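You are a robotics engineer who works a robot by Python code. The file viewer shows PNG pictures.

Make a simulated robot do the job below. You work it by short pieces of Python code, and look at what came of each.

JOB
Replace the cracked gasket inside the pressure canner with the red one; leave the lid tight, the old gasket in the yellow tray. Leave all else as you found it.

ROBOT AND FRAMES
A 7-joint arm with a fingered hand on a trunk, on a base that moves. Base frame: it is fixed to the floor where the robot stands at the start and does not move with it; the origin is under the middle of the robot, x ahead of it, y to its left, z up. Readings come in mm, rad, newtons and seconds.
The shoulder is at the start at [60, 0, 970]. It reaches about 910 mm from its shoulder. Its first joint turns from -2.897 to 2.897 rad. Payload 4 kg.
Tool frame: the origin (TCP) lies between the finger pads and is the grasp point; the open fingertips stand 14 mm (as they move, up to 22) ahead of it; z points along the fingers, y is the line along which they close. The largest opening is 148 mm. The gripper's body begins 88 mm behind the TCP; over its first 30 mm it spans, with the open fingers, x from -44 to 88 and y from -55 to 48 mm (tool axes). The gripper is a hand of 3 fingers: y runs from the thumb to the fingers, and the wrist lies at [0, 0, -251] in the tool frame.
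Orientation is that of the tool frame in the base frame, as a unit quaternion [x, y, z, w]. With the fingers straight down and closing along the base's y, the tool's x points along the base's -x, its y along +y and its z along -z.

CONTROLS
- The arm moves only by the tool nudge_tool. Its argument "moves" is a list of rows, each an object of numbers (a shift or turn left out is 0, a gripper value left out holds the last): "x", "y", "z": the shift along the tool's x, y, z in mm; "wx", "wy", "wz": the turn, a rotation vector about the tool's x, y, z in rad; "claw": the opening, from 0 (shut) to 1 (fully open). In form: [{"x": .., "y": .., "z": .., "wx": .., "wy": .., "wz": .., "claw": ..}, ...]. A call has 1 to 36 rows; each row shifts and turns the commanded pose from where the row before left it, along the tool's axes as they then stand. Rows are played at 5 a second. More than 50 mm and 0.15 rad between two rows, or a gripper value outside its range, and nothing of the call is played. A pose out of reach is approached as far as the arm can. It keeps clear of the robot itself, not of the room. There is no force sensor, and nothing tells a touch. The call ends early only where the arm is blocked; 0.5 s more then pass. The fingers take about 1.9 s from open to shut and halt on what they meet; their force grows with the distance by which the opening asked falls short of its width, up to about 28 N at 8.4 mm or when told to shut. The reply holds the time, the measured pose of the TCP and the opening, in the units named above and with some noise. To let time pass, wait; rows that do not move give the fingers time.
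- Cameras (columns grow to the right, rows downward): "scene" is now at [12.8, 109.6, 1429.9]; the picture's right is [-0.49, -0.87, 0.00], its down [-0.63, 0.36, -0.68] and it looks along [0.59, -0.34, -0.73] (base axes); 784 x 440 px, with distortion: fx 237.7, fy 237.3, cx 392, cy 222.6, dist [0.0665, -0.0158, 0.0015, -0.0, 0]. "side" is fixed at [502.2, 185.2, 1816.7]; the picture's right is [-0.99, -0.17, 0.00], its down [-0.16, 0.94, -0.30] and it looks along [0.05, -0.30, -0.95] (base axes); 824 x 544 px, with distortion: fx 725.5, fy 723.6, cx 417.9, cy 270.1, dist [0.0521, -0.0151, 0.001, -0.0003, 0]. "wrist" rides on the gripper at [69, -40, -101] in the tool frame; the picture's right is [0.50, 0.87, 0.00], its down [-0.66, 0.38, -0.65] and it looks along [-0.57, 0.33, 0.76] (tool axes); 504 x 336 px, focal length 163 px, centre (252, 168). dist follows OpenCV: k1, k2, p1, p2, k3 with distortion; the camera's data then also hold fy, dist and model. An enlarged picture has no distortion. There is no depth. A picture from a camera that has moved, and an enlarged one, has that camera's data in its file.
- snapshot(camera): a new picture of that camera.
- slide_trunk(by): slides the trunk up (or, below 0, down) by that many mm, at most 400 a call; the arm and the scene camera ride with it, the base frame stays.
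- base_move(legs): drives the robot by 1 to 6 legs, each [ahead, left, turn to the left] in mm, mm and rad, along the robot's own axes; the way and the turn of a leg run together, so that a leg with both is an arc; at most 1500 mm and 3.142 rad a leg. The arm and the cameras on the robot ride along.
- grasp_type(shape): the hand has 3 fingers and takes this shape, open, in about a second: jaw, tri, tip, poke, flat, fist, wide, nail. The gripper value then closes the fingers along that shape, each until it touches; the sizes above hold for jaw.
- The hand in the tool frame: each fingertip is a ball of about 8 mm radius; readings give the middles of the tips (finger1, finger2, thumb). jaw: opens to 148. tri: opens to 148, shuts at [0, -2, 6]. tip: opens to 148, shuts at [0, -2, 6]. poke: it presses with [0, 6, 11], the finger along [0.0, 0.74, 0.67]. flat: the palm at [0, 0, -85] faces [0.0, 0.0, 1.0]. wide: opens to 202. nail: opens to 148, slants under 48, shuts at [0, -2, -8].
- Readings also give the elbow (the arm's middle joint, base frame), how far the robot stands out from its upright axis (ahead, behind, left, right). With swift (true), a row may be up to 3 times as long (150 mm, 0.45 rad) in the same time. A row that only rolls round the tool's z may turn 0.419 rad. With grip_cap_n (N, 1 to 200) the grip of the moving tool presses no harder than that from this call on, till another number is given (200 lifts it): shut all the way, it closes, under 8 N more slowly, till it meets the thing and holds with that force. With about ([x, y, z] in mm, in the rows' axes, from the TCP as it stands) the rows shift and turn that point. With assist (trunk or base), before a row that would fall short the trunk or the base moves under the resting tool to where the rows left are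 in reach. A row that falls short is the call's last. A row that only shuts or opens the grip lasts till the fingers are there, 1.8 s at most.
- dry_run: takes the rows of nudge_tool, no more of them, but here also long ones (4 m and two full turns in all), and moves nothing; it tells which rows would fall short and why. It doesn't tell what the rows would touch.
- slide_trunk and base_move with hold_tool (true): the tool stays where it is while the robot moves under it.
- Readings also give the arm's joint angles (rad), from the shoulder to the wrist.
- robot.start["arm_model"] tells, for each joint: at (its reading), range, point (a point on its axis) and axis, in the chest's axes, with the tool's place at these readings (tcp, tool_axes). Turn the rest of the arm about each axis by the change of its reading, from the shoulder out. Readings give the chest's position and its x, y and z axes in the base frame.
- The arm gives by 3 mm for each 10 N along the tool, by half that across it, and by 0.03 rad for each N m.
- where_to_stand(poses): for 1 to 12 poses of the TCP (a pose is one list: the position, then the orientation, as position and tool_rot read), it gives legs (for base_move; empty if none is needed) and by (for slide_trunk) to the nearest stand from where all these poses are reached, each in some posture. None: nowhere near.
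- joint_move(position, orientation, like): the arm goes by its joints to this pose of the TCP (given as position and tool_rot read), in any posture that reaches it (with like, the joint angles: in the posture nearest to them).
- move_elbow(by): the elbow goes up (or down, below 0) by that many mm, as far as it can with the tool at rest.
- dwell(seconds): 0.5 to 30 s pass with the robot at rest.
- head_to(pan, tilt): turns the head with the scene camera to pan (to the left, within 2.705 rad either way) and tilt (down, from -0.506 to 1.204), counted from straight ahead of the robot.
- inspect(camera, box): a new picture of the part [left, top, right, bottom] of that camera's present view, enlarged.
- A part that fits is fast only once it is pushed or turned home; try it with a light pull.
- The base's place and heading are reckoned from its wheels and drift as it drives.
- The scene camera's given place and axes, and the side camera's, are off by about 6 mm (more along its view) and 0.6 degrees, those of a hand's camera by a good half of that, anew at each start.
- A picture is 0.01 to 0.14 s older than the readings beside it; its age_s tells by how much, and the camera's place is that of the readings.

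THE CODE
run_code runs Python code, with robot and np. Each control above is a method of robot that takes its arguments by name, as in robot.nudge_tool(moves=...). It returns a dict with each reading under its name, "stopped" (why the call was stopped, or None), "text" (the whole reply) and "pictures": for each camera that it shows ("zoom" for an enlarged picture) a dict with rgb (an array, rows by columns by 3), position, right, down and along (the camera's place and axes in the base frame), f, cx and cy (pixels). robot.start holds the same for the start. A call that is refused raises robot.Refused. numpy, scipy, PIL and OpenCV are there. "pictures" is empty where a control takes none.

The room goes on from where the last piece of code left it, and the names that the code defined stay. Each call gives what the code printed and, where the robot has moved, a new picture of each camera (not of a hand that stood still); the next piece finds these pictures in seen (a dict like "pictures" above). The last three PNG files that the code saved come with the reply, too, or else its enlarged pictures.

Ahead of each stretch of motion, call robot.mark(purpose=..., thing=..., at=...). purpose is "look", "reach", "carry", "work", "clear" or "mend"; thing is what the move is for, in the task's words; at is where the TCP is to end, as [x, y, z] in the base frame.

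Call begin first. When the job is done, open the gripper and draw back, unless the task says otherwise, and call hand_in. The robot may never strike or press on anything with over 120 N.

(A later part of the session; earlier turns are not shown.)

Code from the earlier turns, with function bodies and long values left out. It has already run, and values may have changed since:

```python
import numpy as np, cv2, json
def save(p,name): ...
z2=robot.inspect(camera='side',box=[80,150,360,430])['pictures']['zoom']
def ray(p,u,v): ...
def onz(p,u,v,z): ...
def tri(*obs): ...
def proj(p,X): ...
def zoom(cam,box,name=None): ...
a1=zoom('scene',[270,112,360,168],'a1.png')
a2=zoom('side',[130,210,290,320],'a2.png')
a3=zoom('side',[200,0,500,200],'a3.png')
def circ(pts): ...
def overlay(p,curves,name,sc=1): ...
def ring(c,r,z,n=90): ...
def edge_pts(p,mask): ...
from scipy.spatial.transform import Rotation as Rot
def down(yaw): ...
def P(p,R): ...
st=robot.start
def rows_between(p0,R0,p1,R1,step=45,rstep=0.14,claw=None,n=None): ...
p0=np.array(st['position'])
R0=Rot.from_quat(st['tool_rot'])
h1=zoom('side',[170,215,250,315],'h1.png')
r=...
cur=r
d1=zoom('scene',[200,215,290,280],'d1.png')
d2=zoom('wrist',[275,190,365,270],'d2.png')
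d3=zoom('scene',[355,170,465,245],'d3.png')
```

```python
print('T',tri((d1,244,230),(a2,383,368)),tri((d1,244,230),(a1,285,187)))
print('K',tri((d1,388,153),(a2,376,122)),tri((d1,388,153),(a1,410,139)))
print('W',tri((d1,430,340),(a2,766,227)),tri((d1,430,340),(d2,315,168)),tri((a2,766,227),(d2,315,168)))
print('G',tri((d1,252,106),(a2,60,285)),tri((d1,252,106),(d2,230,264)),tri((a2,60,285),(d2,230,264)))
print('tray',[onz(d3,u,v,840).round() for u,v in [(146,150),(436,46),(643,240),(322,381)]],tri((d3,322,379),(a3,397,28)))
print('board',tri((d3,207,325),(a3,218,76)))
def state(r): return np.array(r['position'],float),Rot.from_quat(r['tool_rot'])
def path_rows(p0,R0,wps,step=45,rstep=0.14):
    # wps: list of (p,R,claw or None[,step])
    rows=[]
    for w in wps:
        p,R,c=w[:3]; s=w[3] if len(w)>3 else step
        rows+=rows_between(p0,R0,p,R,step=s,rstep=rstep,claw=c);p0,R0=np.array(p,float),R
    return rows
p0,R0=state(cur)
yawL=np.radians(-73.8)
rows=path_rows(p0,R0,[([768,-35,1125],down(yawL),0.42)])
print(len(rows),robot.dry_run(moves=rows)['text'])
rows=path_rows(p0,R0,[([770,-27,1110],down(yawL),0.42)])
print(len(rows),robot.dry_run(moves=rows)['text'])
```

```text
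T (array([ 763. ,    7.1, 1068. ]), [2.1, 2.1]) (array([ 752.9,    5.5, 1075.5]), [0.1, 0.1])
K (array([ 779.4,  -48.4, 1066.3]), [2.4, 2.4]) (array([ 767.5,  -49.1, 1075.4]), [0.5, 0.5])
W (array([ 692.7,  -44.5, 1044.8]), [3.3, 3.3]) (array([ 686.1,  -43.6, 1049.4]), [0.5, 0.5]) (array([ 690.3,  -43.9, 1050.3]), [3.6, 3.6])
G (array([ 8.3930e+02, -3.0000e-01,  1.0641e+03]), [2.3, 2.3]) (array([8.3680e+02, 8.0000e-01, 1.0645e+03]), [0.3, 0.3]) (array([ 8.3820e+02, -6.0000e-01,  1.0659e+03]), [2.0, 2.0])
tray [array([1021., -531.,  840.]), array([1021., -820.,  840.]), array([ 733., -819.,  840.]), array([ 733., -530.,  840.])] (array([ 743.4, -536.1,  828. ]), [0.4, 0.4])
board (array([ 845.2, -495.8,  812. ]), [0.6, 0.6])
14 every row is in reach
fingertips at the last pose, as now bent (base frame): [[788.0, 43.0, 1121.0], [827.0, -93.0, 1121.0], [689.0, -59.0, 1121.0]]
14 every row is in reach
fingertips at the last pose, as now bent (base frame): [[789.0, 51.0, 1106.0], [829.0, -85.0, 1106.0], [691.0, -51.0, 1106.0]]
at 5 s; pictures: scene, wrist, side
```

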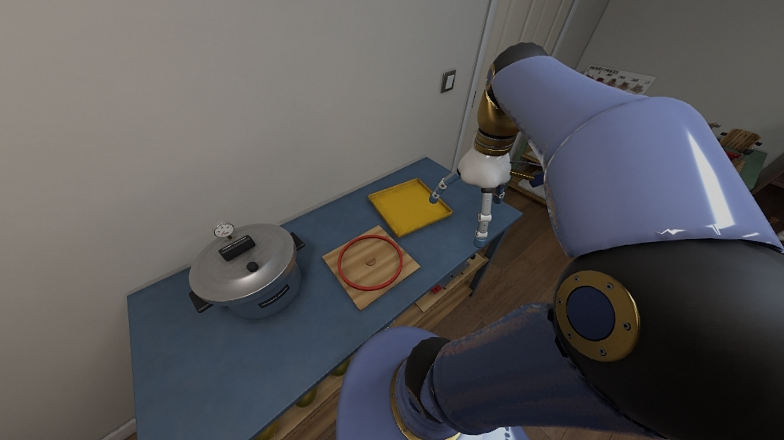

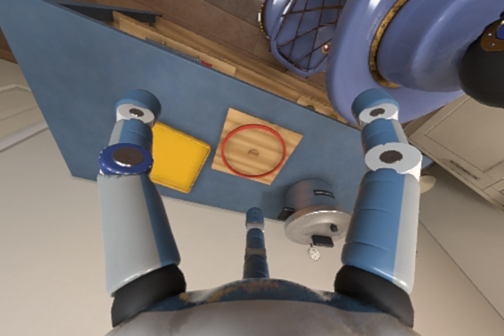

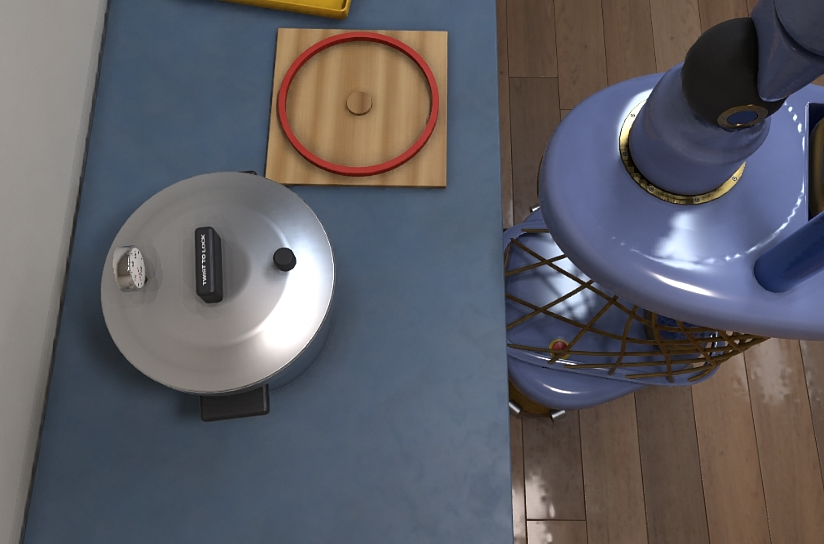

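```python
from scipy.spatial.transform import Slerp
def poses_to_rows(p0,R0,poses):
    rows=[];p0=np.array(p0,float)
    for p,R,c in poses:
        d=R0.inv().apply(np.array(p,float)-p0);w=(R0.inv()*R).as_rotvec()
        r=dict(x=float(d[0]),y=float(d[1]),z=float(d[2]),wx=float(w[0]),wy=float(w[1]),wz=float(w[2]))
        if c is not None: r['claw']=float(np.clip(c,0,1))
        rows.append(r);p0=np.array(p,float);R0=R
    return rows
def smooth(p0,R0,pts,R1,c0=None,c1=None,step=42,rstep=0.13,rot_span=(0,0.9),blend=40):
    # polyline with rounded corners, eased speed
    Pn=[np.array(p0,float)]+[np.array(p,float) for p in pts]
    dense=[Pn[0]]
    for i in range(1,len(Pn)-1):
        a,b,c=Pn[i-1],Pn[i],Pn[i+1]
        la,lc=np.linalg.norm(a-b),np.linalg.norm(c-b);k=min(blend,la/2,lc/2)
        s=b+(a-b)/la*k;e=b+(c-b)/lc*k
        for t in np.linspace(0,1,12): dense.append((1-t)**2*s+2*t*(1-t)*b+t*t*e)
    dense.append(Pn[-1]);dense=np.array(dense)
    L=np.r_[0,np.cumsum(np.linalg.norm(np.diff(dense,axis=0),axis=1))]
    rv=(R0.inv()*R1).as_rotvec();ang=np.linalg.norm(rv)
    for n in range(1,200):
        v=np.minimum(1,np.minimum((np.arange(n)+1)/2.0,(n-np.arange(n))/3.0));s=np.cumsum(v)/v.sum()
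        f=np.clip((s-rot_span[0])/(rot_span[1]-rot_span[0]),0,1)
        if np.diff(np.r_[0,s]).max()*L[-1]<=step and np.diff(np.r_[0,f]).max()*ang<=rstep: break
    out=[]
    for si,fi in zip(s,f):
        p=np.array([np.interp(si*L[-1],L,dense[:,k]) for k in range(3)])
        c=None if c1 is None else (c1 if c0 is None else c0+(c1-c0)*min(1,si/0.7))
        out.append((p,R0*Rot.from_rotvec(rv*fi),c))
    return out
CMD={'p':None,'R':None}
def play(poses,dry=False,**kw):
    global cur
    rows=poses_to_rows(CMD['p'],CMD['R'],poses)
    if dry: 
        return robot.dry_run(moves=rows)['text']
    r=robot.nudge_tool(moves=rows,**kw);cur=r
    p,R=state(r)
    print('rows',len(rows),'stopped',r['stopped'],'| pos',p,'err',(p-poses[-1][0]).round(1),'rot err deg',np.degrees((R*poses[-1][1].inv()).as_rotvec()).round(2),'| w',r['width'],r['fingertips'],'| q',r['joint angles'],'t',r['time_s'])
    if r['stopped']: print(r['text']);CMD['p'],CMD['R']=p,R
    else: CMD['p'],CMD['R']=np.array(poses[-1][0],float),poses[-1][1]
    return r
CMD['p'],CMD['R']=state(cur)
robot.mark(purpose='reach',thing='pressure canner lid',at=[769,-21,1047])
ps=smooth(CMD['p'],CMD['R'],[[735,-60,1130],[769,-21,1100]],down(yawL),1.0,0.42)
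print(play(ps,dry=True))
r=play(ps)
```

```text
every row is in reach
fingertips at the last pose, as now bent (base frame): [[789.0, 57.0, 1095.0], [828.0, -79.0, 1095.0], [690.0, -45.0, 1095.0]]
rows 17 stopped None | pos [ 769.3  -21.8 1101.8] err [ 0.3 -0.8  1.8] rot err deg [ 0.09 -0.07  0.06] | w 61.6 [[33.6, 19.0, 5.8], [-33.9, 18.9, 6.1], [0.5, -39.3, 6.3]] | q [-0.522, 0.852, -0.105, 0.773, 0.079, 1.52, 0.162] t 9.6
at 10 s; pictures: scene, wrist, side
```

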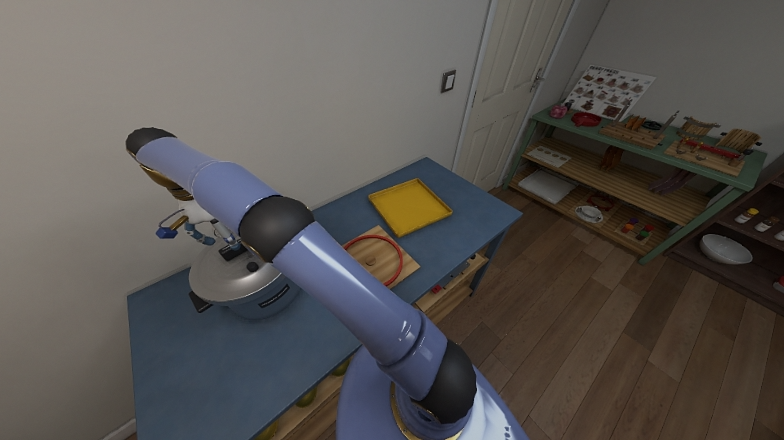

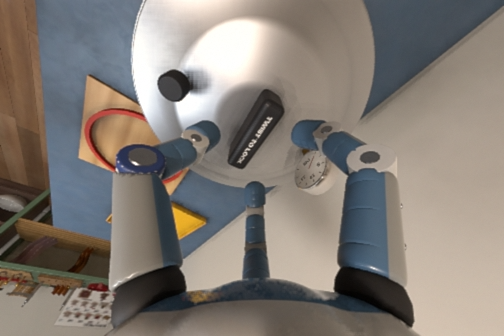

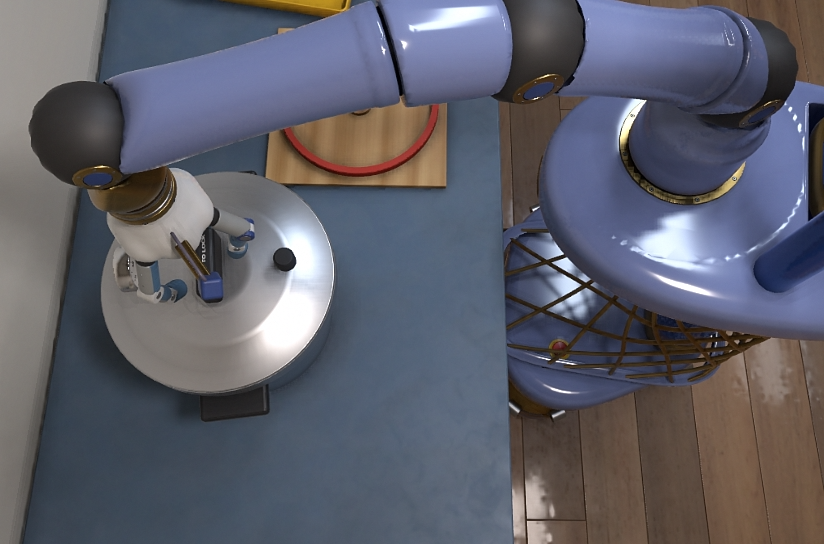

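```python
def tips(r):
    p,R=state(r);return p+R.apply(np.array(r['fingertips']))
w1=zoom('wrist',[150,60,360,200]);w0=seen['wrist']
s1=zoom('side',[110,200,290,320])
c1_=zoom('scene',[150,195,290,280])
T=tips(cur)
def sph(c,r=8):
    return np.array([c+r*np.array([np.cos(a)*np.cos(b),np.sin(a)*np.cos(b),np.sin(b)]) for a in np.linspace(0,6.28,1) for b in [0]]+[c])
for nm,p in (('w1',w1),('s1',s1),('c1',c1_)):
    overlay(p,[(T,(255,0,0))],nm+'.png');print(nm,proj(p,T).round())
```

```text
w1 [[350. 175.]
 [240. 305.]
 [129. 173.]]
s1 [[326. 381.]
 [321. 108.]
 [575. 219.]]
c1 [[352. 230.]
 [484. 161.]
 [464. 256.]]
at 10 s; pictures: w1.png, s1.png, c1.png
```

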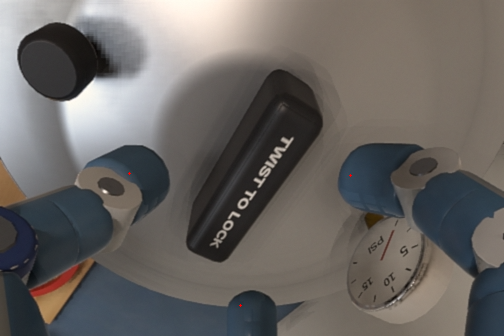

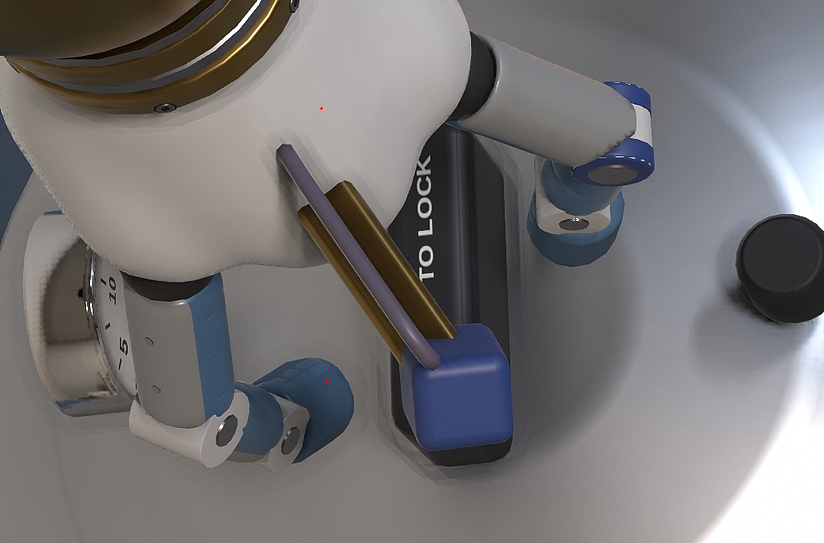

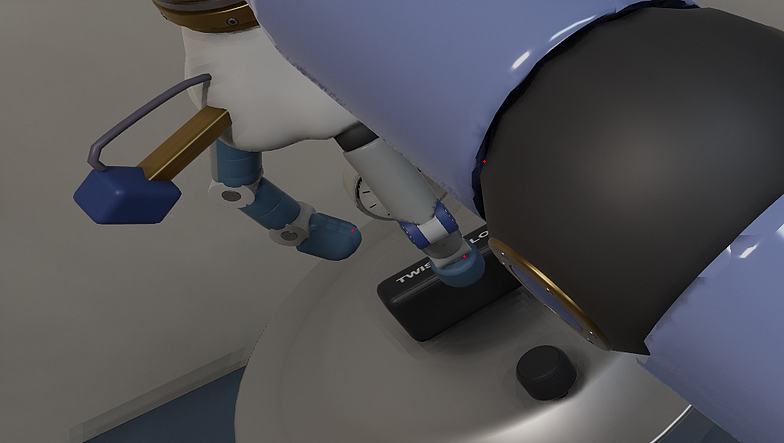

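```python
def wc(p,dr=-2.9,dd=0,da=0):
    q=dict(p);q['position']=np.array(p['position'])+dr*np.array(p['right'])+dd*np.array(p['down'])+da*np.array(p['along']);return q
W=wc(w1)
for nm,uv,o1,o2 in (('T',(288,139),(a2,383,368),(d1,244,230)),('K',(214,246),(a2,376,122),(d1,388,153)),('W',(46,63),(a2,766,227),(d1,430,340)),('G',(390,247),(a2,60,285),(d1,252,106))):
    print(nm,tri((W,*uv),o1),tri((W,*uv),o2),tri((W,*uv),o1,o2))
for z in (1066,1069,1072):
    A=onz(W,288,139,z);B=onz(W,214,246,z);print(z,((A+B)/2).round(1),np.linalg.norm(A-B),np.degrees(np.arctan2(*(A-B)[1::-1])))
W0=wc(w0)
pts=[(137,25),(132,55),(136,90),(150,124),(215,181),(240,187),(290,180),(360,120),(371,90),(375,55),(371,25)]
for z in (1000,1005,1010): print(z,circ([onz(W0,u,v,z) for u,v in pts]))
```

```text
T (array([ 772.2,   -1.2, 1048.4]), [2.0, 2.0]) (array([ 761.3,    5. , 1071.2]), [3.8, 3.8]) (array([ 762.8,    5.3, 1069.8]), [3.8, 1.1, 3.9])
K (array([ 775.7,  -46.5, 1079.4]), [0.6, 0.6]) (array([ 776.1,  -49.2, 1071.1]), [3.3, 3.3]) (array([ 777.9,  -49.3, 1070.1]), [2.9, 1.7, 3.9])
W (array([ 691.6,  -43. , 1058.5]), [0.1, 0.1]) (array([ 688.7,  -45.4, 1048.5]), [2.9, 2.9]) (array([ 690.7,  -45.4, 1048.8]), [2.3, 3.3, 4.2])
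G (array([ 842.1,   -1.2, 1060.9]), [1.7, 1.7]) (array([ 838.8,    1.3, 1063.1]), [0.6, 0.6]) (array([8.3970e+02, 1.0000e-01, 1.0634e+03]), [0.9, 2.7, 1.9])
1066 [ 774.1  -27.1 1066. ] 58.12394963792813 105.73975115805256
1069 [ 772.7  -25.8 1069. ] 56.84838270784959 105.73975115805257
1072 [ 771.3  -24.6 1072. ] 55.57281577777106 105.73975115805258
1000 (array([772.9, -25.1, 138.8]), 1.0)
1005 (array([771.4, -23.7, 135.3]), 0.98)
1010 (array([769.9, -22.3, 131.9]), 0.95)
at 10 s; pictures: none, as the robot has not moved
```

```python
LC=np.array([772.0,-24.5]);yawL=np.radians(-74.0);RL=down(yawL)
ydir=RL.apply([0,1,0]);G0=np.array([*LC,1053.0])+5.5*ydir
robot.mark(purpose='reach',thing='pressure canner lid',at=G0.round().tolist())
ps=smooth(CMD['p'],CMD['R'],[[G0[0],G0[1],1085],G0],RL,0.42,0.40,step=20)
ps.append((G0,RL,0.0))
r=play(ps)
w2=zoom('wrist',[130,40,380,210],'w2.png')
```

```text
rows 5 stopped None | pos [ 778.9  -24.1 1053.6] err [ 1.6 -1.1  0.6] rot err deg [ 0.09 -0.07  0.26] | w 27.3 [[13.7, 8.6, 7.7], [-15.1, 8.2, 5.9], [-0.5, -26.4, 6.1]] | q [-0.515, 0.885, -0.101, 0.857, 0.079, 1.401, 0.15] t 12.6
at 13 s; pictures: scene, wrist, side, w2.png
```

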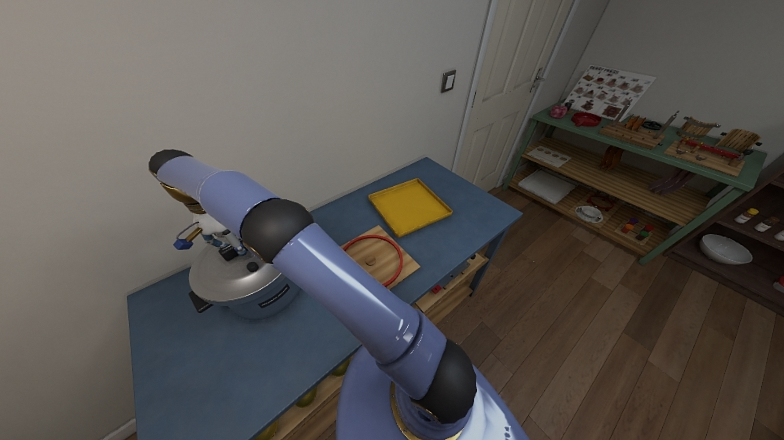

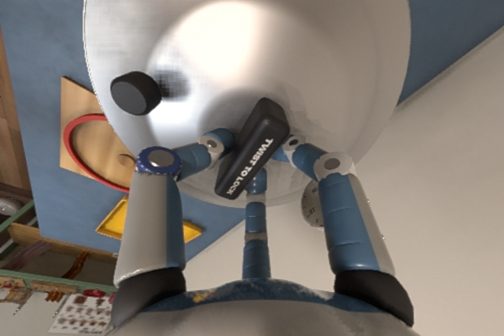

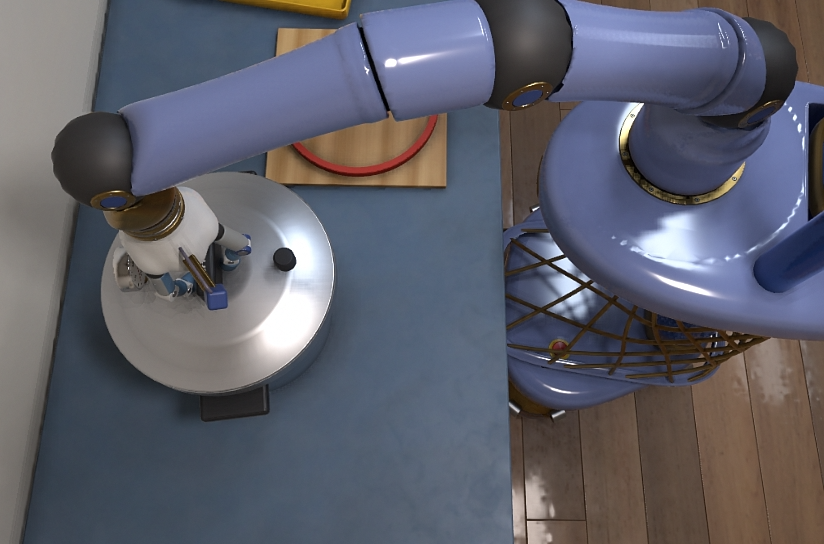

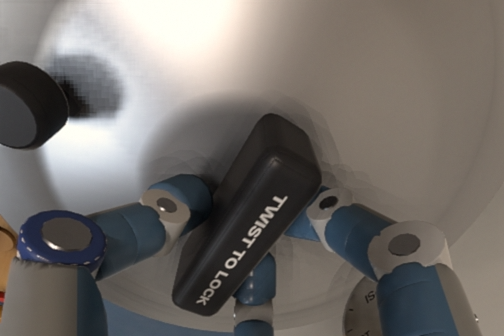

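```python
LC=np.array([770.2,-25.0]);OFF=8.6
def lidpose(a,z,c=LC):
    R=down(yawL+a);return np.array([c[0],c[1],z])+OFF*R.apply([0,1,0]),R
robot.mark(purpose='work',thing='pressure canner lid',at=lidpose(np.radians(25),1053.5)[0].round().tolist())
ps=[(*lidpose(a,1053.5),None) for a in np.radians([3,7,11.5,16,20.5,25])]
r=play(ps)
s2=zoom('side',[80,150,360,430],'s2.png')
w3=zoom('wrist',[130,40,380,210],'w3.png')
```

```text
rows 6 stopped None | pos [ 775.7  -18.8 1052.5] err [-1.   0.6 -1. ] rot err deg [-0.07  0.41 -0.95] | w 23.6 [[-1.8, 7.6, 3.2], [-10.2, 4.0, 3.4], [0.3, -26.5, 5.5]] | q [-0.487, 0.895, -0.021, 0.834, 0.021, 1.419, -0.23] t 14.3
at 14 s; pictures: scene, wrist, side, s2.png, w3.png
```

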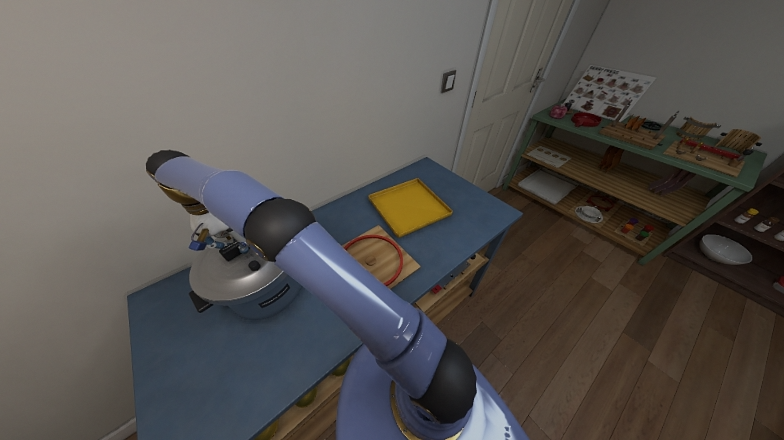

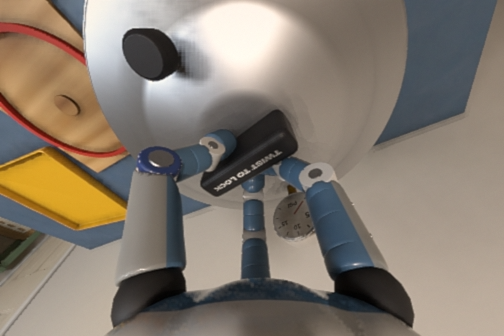

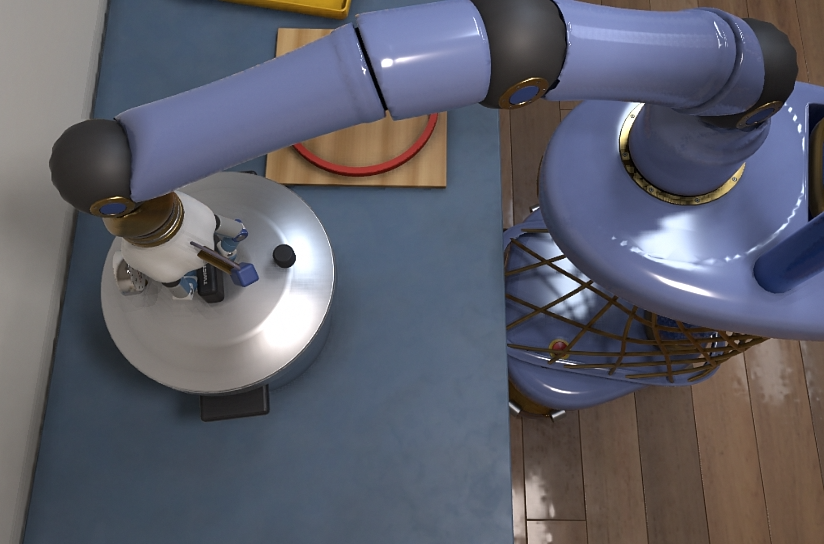

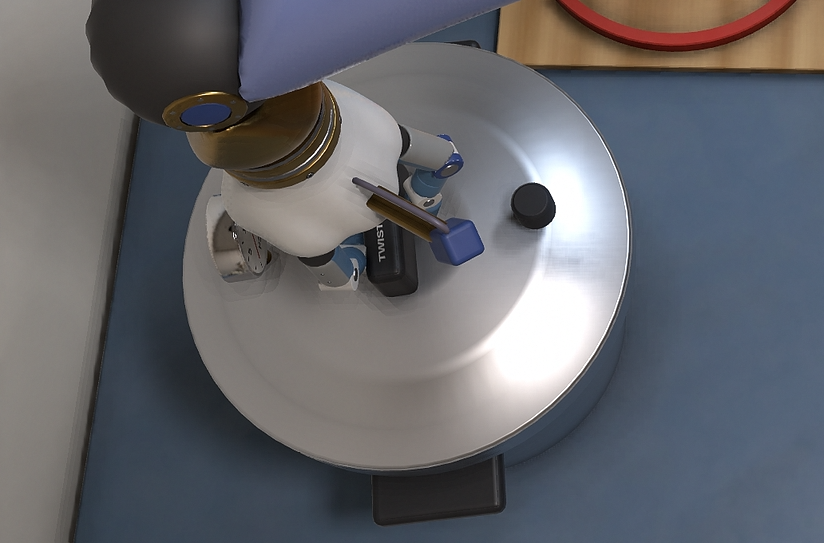

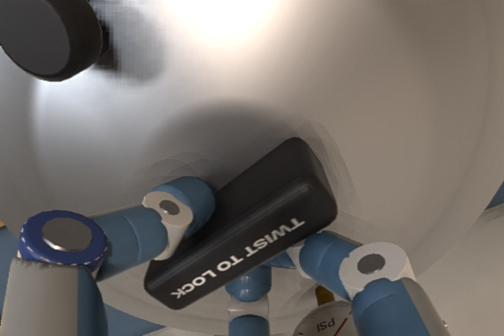

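```python
def pinpose(h,z,sgn=1,r=37,c=LC):
    # h: hand yaw offset; chord midpoint (finger1-thumb for sgn=+1, finger2-thumb for -1) on the lid axis
    R=down(yawL+h);m=np.array([sgn*0.433*r,-0.25*r,0])
    return np.array([c[0],c[1],z])-R.apply(m),R
clawr=lambda r:(2*r-16)/147.8
pA,RA=pinpose(np.radians(24),1055)
robot.mark(purpose='work',thing='pressure canner lid',at=pinpose(np.radians(55),1055)[0].round().tolist())
p0=CMD['p']
ps=[(p0+(pA-p0)*f,RA,clawr(37)) for f in (0.15,0.45,0.8,1.0)]
ps+=[(*pinpose(a,1055),None) for a in np.radians([27,31,35,39,43,47,51,55])]
r=play(ps)
s2=zoom('side',[80,150,360,430],'s2.png')
w3=zoom('wrist',[130,40,380,210],'w3.png')
```

```text
rows 12 stopped None | pos [ 789.5  -23.8 1056.4] err [ 1.1 -2.3  1.4] rot err deg [ 0.06  0.34 -0.45] | w 58.5 [[24.9, 18.7, 5.2], [-28.5, 17.2, 5.7], [0.1, -41.2, 5.8]] | q [-0.438, 0.948, 0.072, 0.731, -0.056, 1.47, -0.747] t 17.2
at 17 s; pictures: scene, wrist, side, s2.png, w3.png
```

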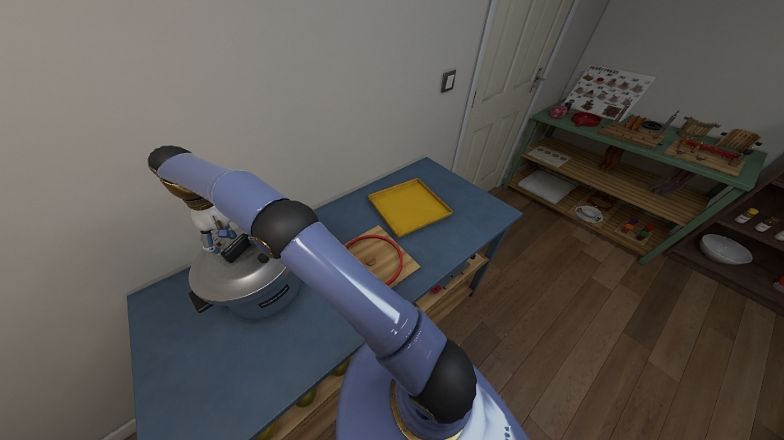

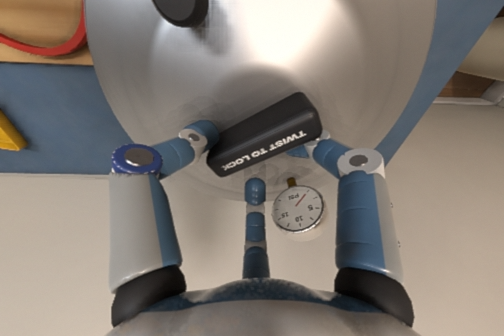

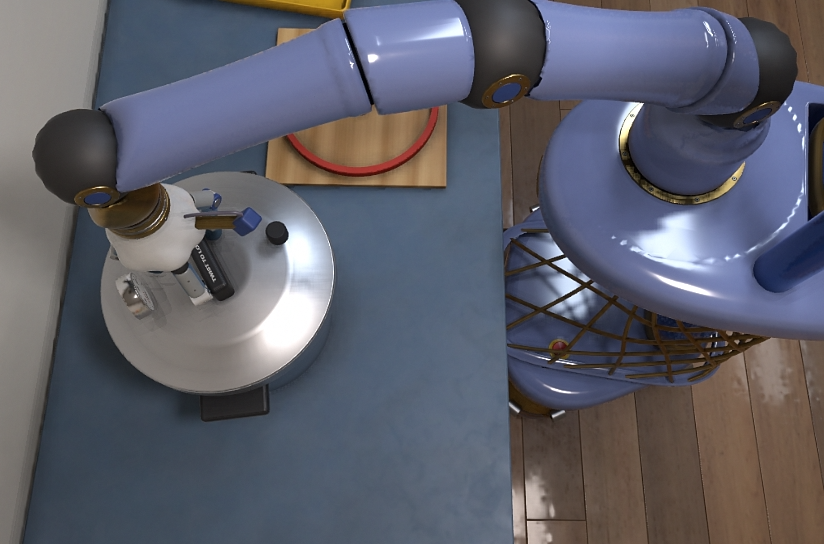

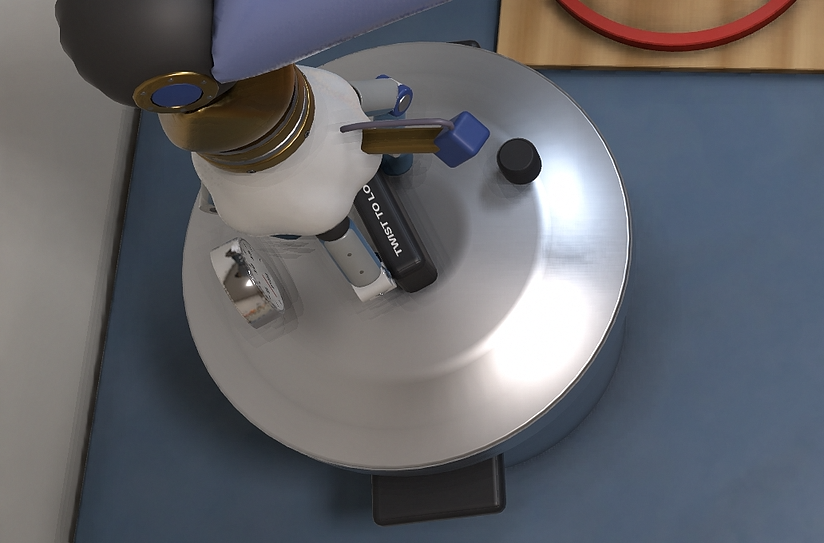

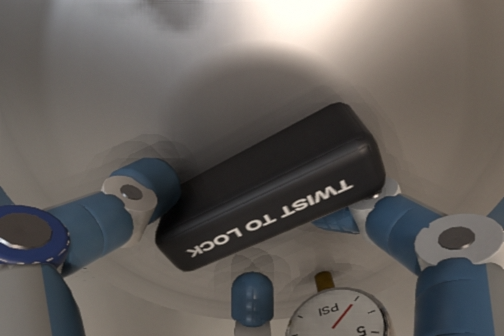

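```python
W=wc(w3)
for z in (1069,1071,1073):
    A=onz(W,351,185,z);B=onz(W,189,254,z);print(z,((A+B)/2).round(1),np.linalg.norm(A-B),np.degrees(np.arctan2(*(A-B)[1::-1])))
W2=wc(w2)
for z in (1069,):
    A=onz(W2,282,199,z);B=onz(W2,199,302,z);print('at grip',z,((A+B)/2).round(1),np.linalg.norm(A-B),np.degrees(np.arctan2(*(A-B)[1::-1])))
wt0=onz(z2,531,208,1050);wt1=onz(s2,516,155,1050);c0=np.array([771.8,-22.7,1050])
print(np.degrees(np.arctan2(*(wt0-c0)[1::-1])),np.degrees(np.arctan2(*(wt1-c0)[1::-1])),np.linalg.norm(wt0-c0),np.linalg.norm(wt1-c0))
def inhandle(a):
    u=np.array([np.cos(np.radians(106+a)),np.sin(np.radians(106+a))]);v=np.array([u[1],-u[0]])
    T=tips(cur);return np.stack([(T[:,:2]-LC)@u,(T[:,:2]-LC)@v,T[:,2]],1).round(1)
print(inhandle(22))
e1=zoom('scene',[185,255,275,315],'e1.png')
e2=zoom('side',[150,330,350,440],'e2.png')
```

```text
1069 [ 772.3  -23.3 1069. ] 59.362888154596426 128.32740145940377
1071 [ 770.9  -23.6 1071. ] 58.01368269693044 128.32740145940372
1073 [ 769.6  -24.  1073. ] 56.66447723926458 128.32740145940383
at grip 1069 [ 771.  -28. 1069.] 57.1868202829649 104.32146285959597
-164.67843549890867 -140.46299612581797 81.58716749410584 81.50496675898049
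[[  20.1   18.3 1051.3]
 [ -25.7   45.8 1050.5]
 [ -33.   -18.9 1050.6]]
at 17 s; pictures: e1.png, e2.png
```

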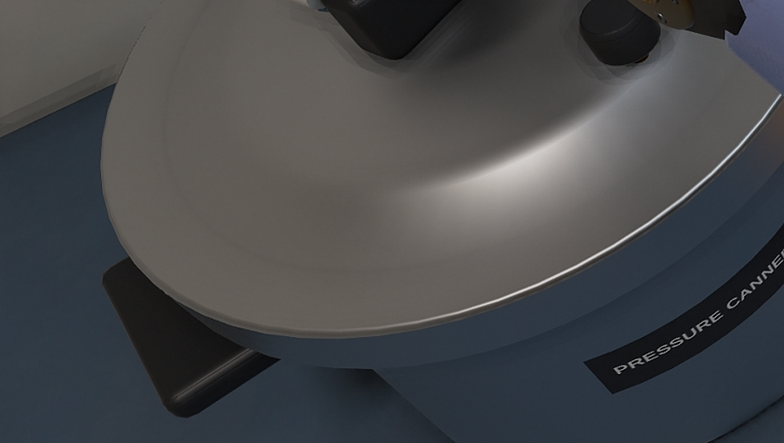

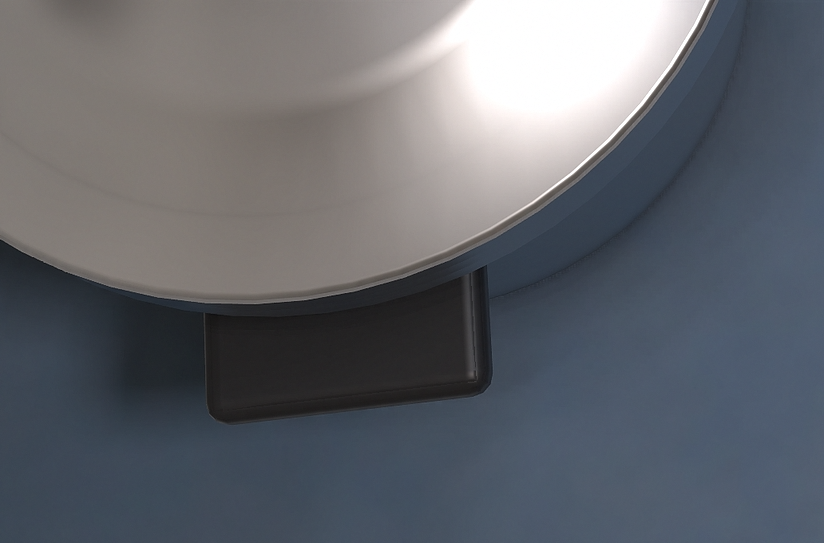

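```python
def pinpose2(h,z,du=4,sgn=1,r=37,c=LC):
    p,R=pinpose(h,z,sgn,r,c)
    a=np.radians(106)+h-sgn*np.radians(30)
    return p+du*np.array([np.cos(a),np.sin(a),0]),R
robot.mark(purpose='work',thing='pressure canner lid',at=pinpose2(np.radians(80),1055)[0].round().tolist())
ps=[(*pinpose2(np.radians(a),1055,du),None) for a,du in zip([58,62,66.5,71,75.5,80],[1,2,3,4,4,4])]
r=play(ps)
s3=zoom('side',[80,150,360,430],'s2.png')
w4=zoom('wrist',[130,40,380,210],'w3.png')
e3=zoom('scene',[185,255,275,315],'e1.png')
```

```text
rows 6 stopped None | pos [ 782.2  -14.3 1056.3] err [ 0.7 -1.8  1.3] rot err deg [-0.13  0.22  0.07] | w 52.9 [[24.1, 15.7, 5.2], [-26.0, 14.9, 5.5], [0.3, -37.0, 6.3]] | q [-0.431, 0.937, 0.147, 0.756, -0.12, 1.459, -1.148] t 18.9
at 19 s; pictures: scene, wrist, side, s2.png, w3.png, e1.png
```

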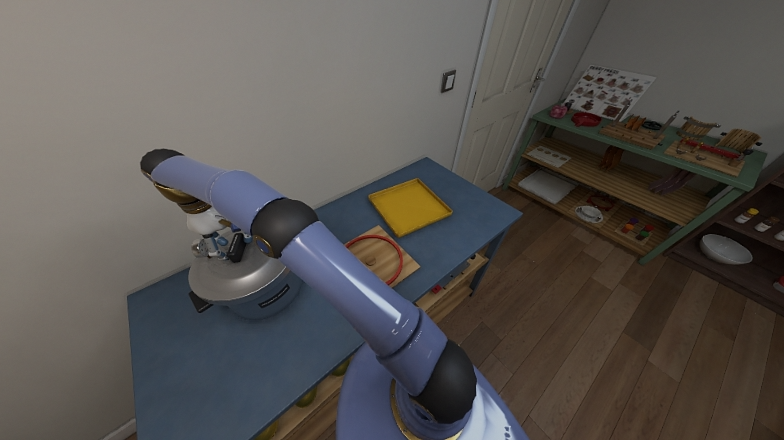

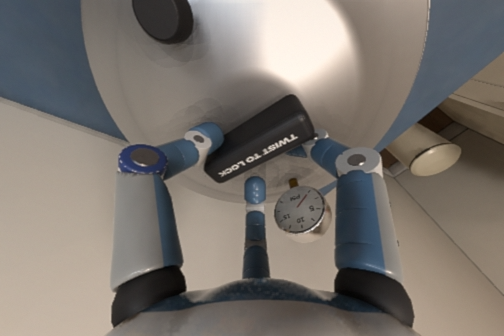

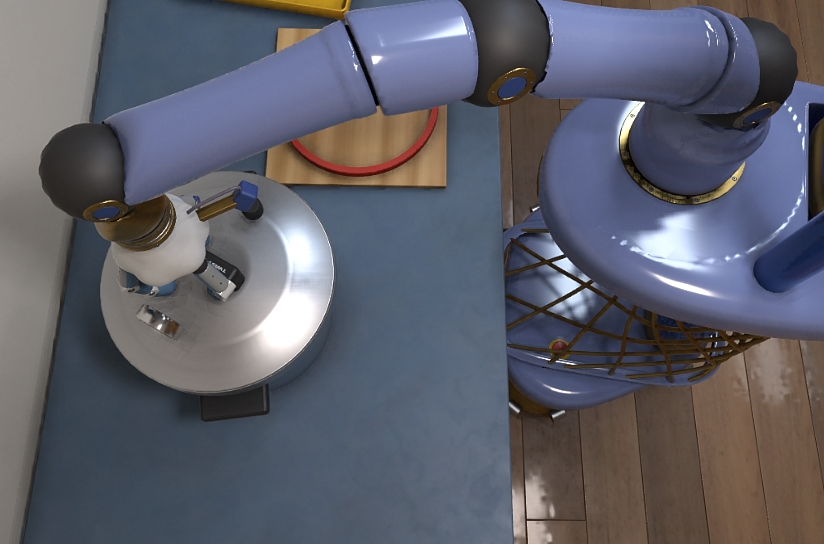

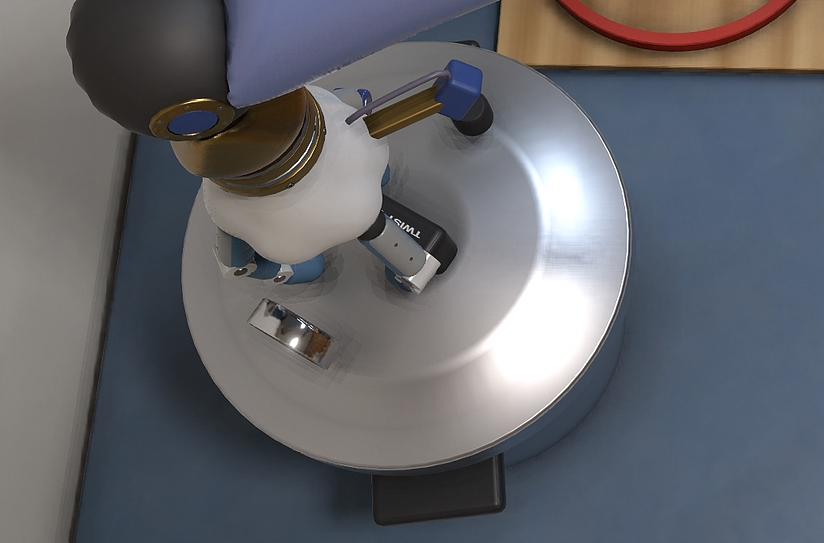

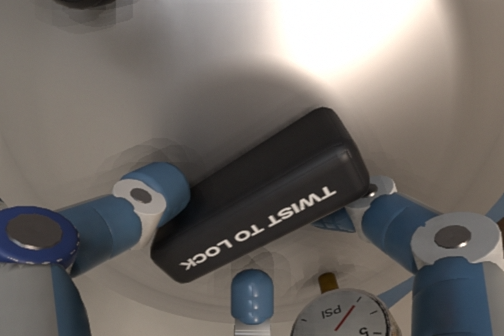

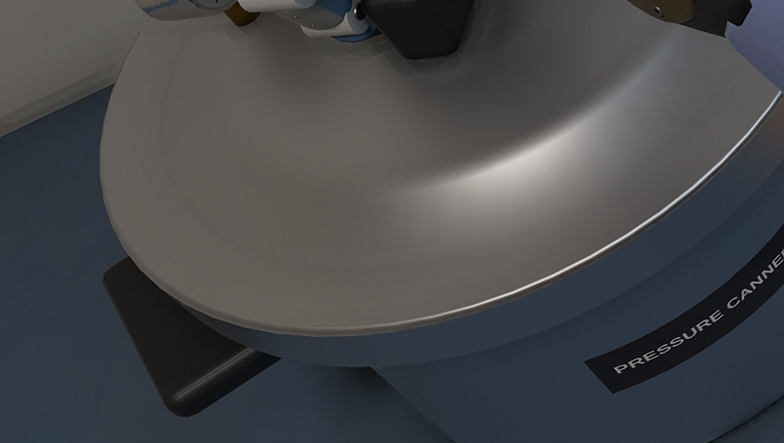

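```python
W=wc(w4)
for z in (1071,1073):
    A=onz(W,333,192,z);B=onz(W,183,266,z);aL=np.degrees(np.arctan2(*(A-B)[1::-1]))-104.3;print(z,((A+B)/2).round(1),np.linalg.norm(A-B),aL)
LC=np.array([770.5,-25.0]);OFF=5.0
def lidpose(a,z,c=None,off=None):
    c=LC if c is None else c;off=OFF if off is None else off
    R=down(yawL+a);return np.array([c[0],c[1],z])+off*R.apply([0,1,0]),R
aN=np.radians(54)
pN,RN=lidpose(aN,1056)
robot.mark(purpose='reach',thing='pressure canner lid',at=pN.round().tolist())
p0=CMD['p']
ps=[(p0+(pN-p0)*f,down(yawL+np.radians(80)+(aN-np.radians(80))*g),0.42) for f,g in ((0.15,0.2),(0.45,0.48),(0.78,0.76),(1,1))]
ps+=[(pN,RN,0.0)]
r=play(ps)
robot.mark(purpose='work',thing='pressure canner lid',at=(pN+[0,0,6]).round().tolist())
r=play([(*lidpose(aN+np.radians(2),1059),None),(*lidpose(aN+np.radians(4),1062),None)])
w5=zoom('wrist',[130,40,380,210],'w3.png')
e4=zoom('scene',[185,255,275,315],'e1.png')
```

```text
1071 [ 774.   -21.6 1071. ] 59.35613990171884 53.67319779142569
1073 [ 772.8  -22.5 1073. ] 58.00724340758427 53.673197791425665
rows 5 stopped None | pos [ 772.1  -21.5 1058.8] err [-0.1 -1.2  2.8] rot err deg [ 0.09 -0.13  0.3 ] | w 31.7 [[19.1, 13.5, 6.5], [-22.7, 12.7, 6.3], [0.2, -23.3, 6.1]] | q [-0.468, 0.864, 0.03, 0.885, -0.021, 1.391, -0.738] t 21.8
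rows 2 stopped None | pos [ 771.7  -19.5 1062.1] err [-0.2  0.7  0.1] rot err deg [ 0.21 -0.15 -0.21] | w 25.1 [[13.0, 11.8, 9.5], [-22.7, 12.7, 6.3], [0.2, -23.0, 7.4]] | q [-0.464, 0.862, 0.042, 0.873, -0.03, 1.403, -0.796] t 22.7
at 23 s; pictures: scene, wrist, side, w3.png, e1.png
```

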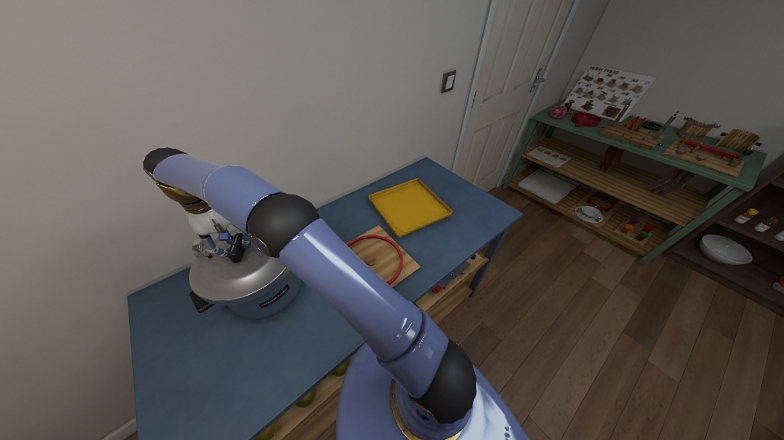

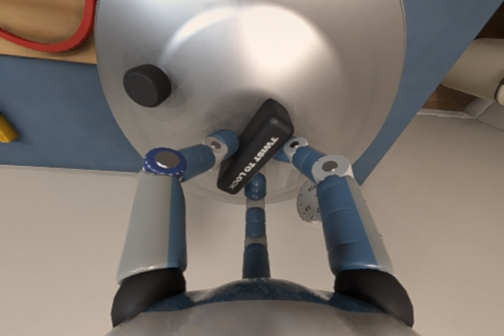

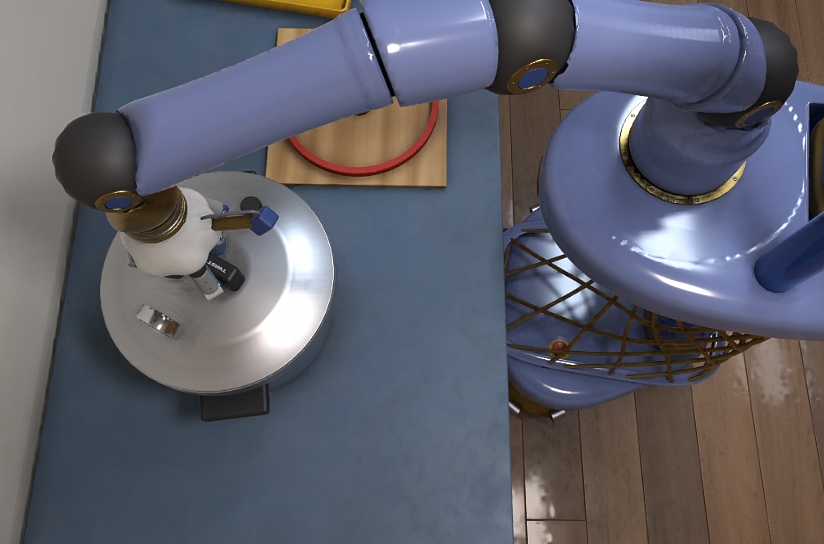

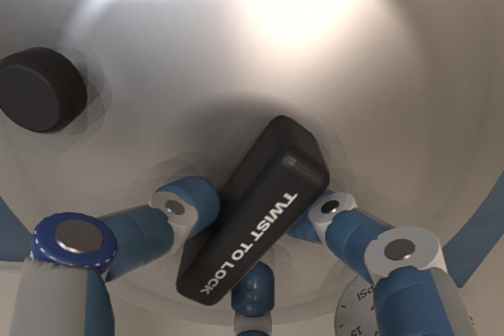

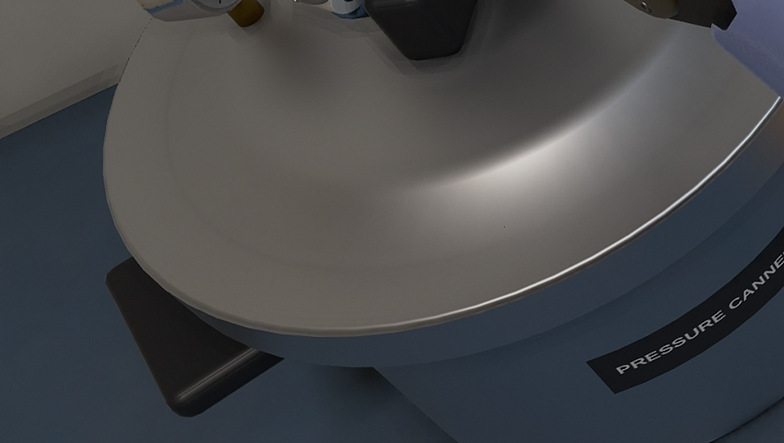

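```python
a=aN+np.radians(3)
robot.mark(purpose='work',thing='pressure canner lid',at=lidpose(a,1070)[0].round().tolist())
r=play([(*lidpose(a,1066),None),(*lidpose(a,1070),None)])
w5=zoom('wrist',[130,40,380,210],'w3.png')
e5=zoom('scene',[185,255,275,315],'e1.png')
```

```text
rows 2 stopped None | pos [ 772.2  -20.  1066.3] err [ 0.2  0.2 -3.7] rot err deg [0.16 0.32 0.09] | w 21.7 [[-0.2, 10.4, 4.0], [-11.0, 9.6, 1.9], [0.1, -22.5, 5.9]] | q [-0.463, 0.862, 0.042, 0.86, -0.026, 1.421, -0.784] t 23.6
at 24 s; pictures: scene, wrist, side, w3.png, e1.png
```

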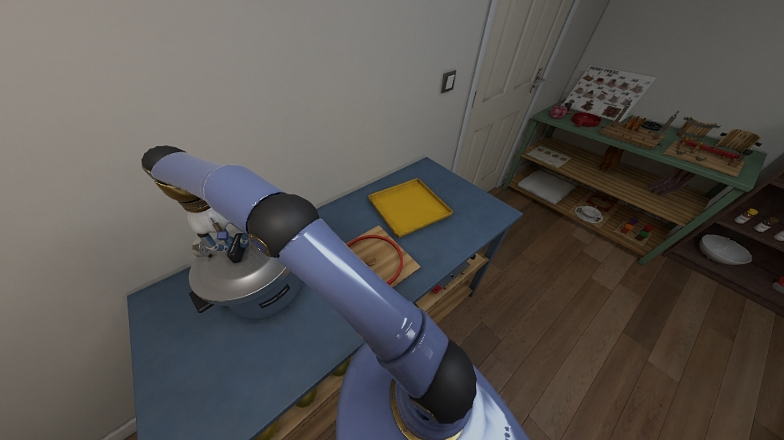

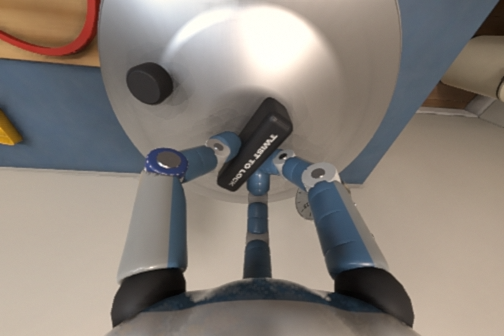

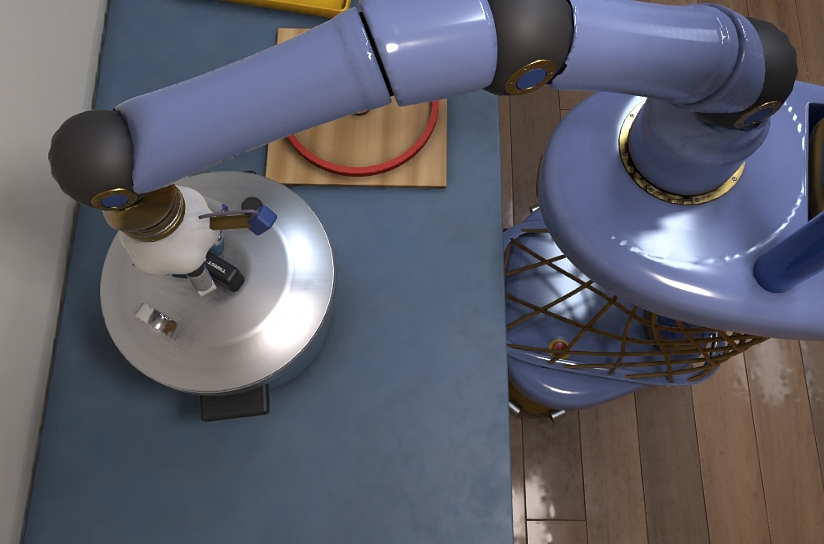

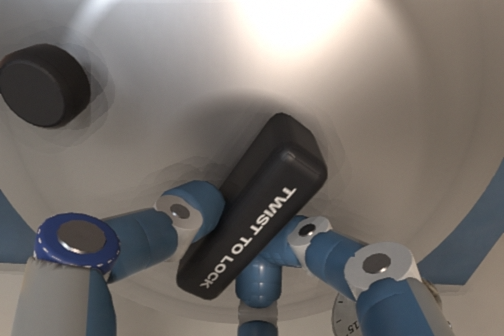

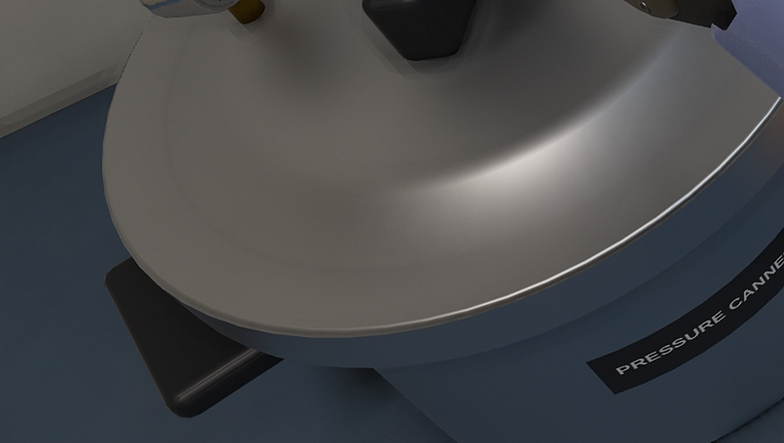

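```python
from scipy.ndimage import map_coordinates, gaussian_filter
def rimfit(p,z=1005,c=(773.8,-22.3),r=134.3,angs=None,ret=False):
    g=gaussian_filter(np.asarray(p['rgb']).astype(float),(0.7,0.7,0))
    f=g[...,2]-g[...,0]   # blue-ness: table vs lid
    pts=[]
    for a in np.radians(angs if angs is not None else np.arange(-10,75,2)):
        rr=np.arange(r-5,r+5,0.1);X=np.stack([c[0]+rr*np.cos(a),c[1]+rr*np.sin(a),z+0*rr],1)
        uv=proj(p,X);v=map_coordinates(f,[uv[:,1],uv[:,0]],order=1)
        d=np.gradient(v);k=np.argmax(d);w=np.clip(d-0.5*d[k],0,None);w[np.abs(np.arange(len(w))-k)>10]=0
        pts.append((w*rr).sum()/w.sum())
    return np.array(pts)
s4=zoom('side',[80,150,360,430])
angs=np.arange(10,66,2)
b=rimfit(z2,angs=angs)
def rise(p):
    d=rimfit(p,angs=angs)-b
    a=np.radians(angs);X=np.stack([773.8+134.3*np.cos(a),-22.3+134.3*np.sin(a)],1)-z2['position'][:2]
    k=(X[:,0]*np.cos(a)+X[:,1]*np.sin(a))/(1816.7-1005)
    return round(float(np.median(d/k)),2),round(float(np.std(d/k)),2)
for nm,p in (('24',s2),('54',s3),('pull',s4)): print(nm,rise(p))
```

```text
24 (0.76, 0.46)
54 (1.78, 0.53)
pull (1.69, 0.49)
at 24 s; pictures: 079_zoom.png
```

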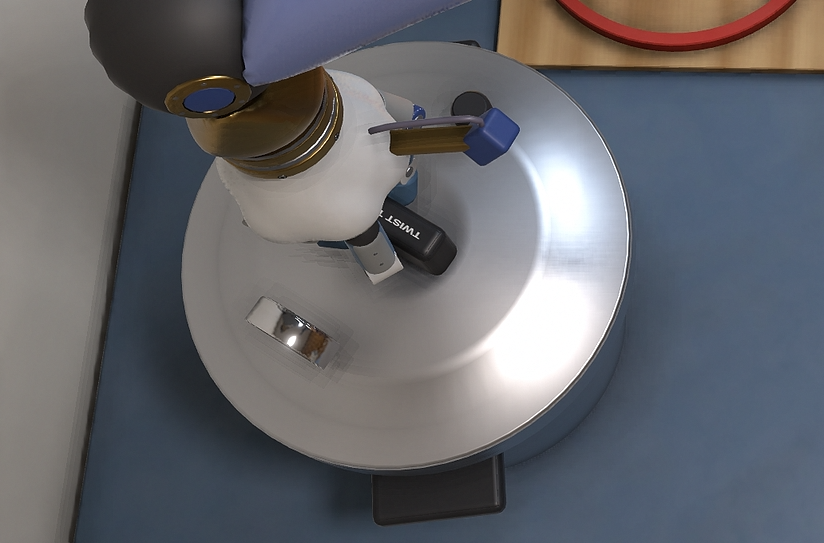

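```python
LC=np.array([770.8,-24.3])
pA,RA=pinpose2(np.radians(78),1056,4)
robot.mark(purpose='work',thing='pressure canner lid',at=pinpose2(np.radians(132),1058,4)[0].round().tolist())
p0=CMD['p'];h0=57
ps=[(np.r_[(p0+(pA-p0)*f)[:2],z],down(yawL+np.radians(h)),clawr(37)) for f,h,z in ((0.0,57,1065),(0.2,61,1060),(0.5,67,1057),(0.8,73,1056),(1,78,1056))]
ps+=[(*pinpose2(np.radians(a),1056+(a-78)/30,4),None) for a in np.arange(84,133,6)]
r=play(ps)
s5=zoom('side',[80,150,360,430],'s2.png');print(rise(s5))
w6=zoom('wrist',[130,40,380,210],'w3.png')
```

```text
rows 14 stopped None | pos [ 767.4   -9.5 1059.2] err [ 0.1 -1.1  1.4] rot err deg [ 0.16 -0.04 -0.2 ] | w 59.0 [[31.6, 19.5, 4.7], [-31.8, 18.6, 5.5], [0.2, -37.2, 6.2]] | q [-0.386, 0.887, 0.278, 0.864, -0.215, 1.414, -1.984] t 27.0
(2.41, 1.03)
at 27 s; pictures: scene, wrist, side, s2.png, w3.png
```

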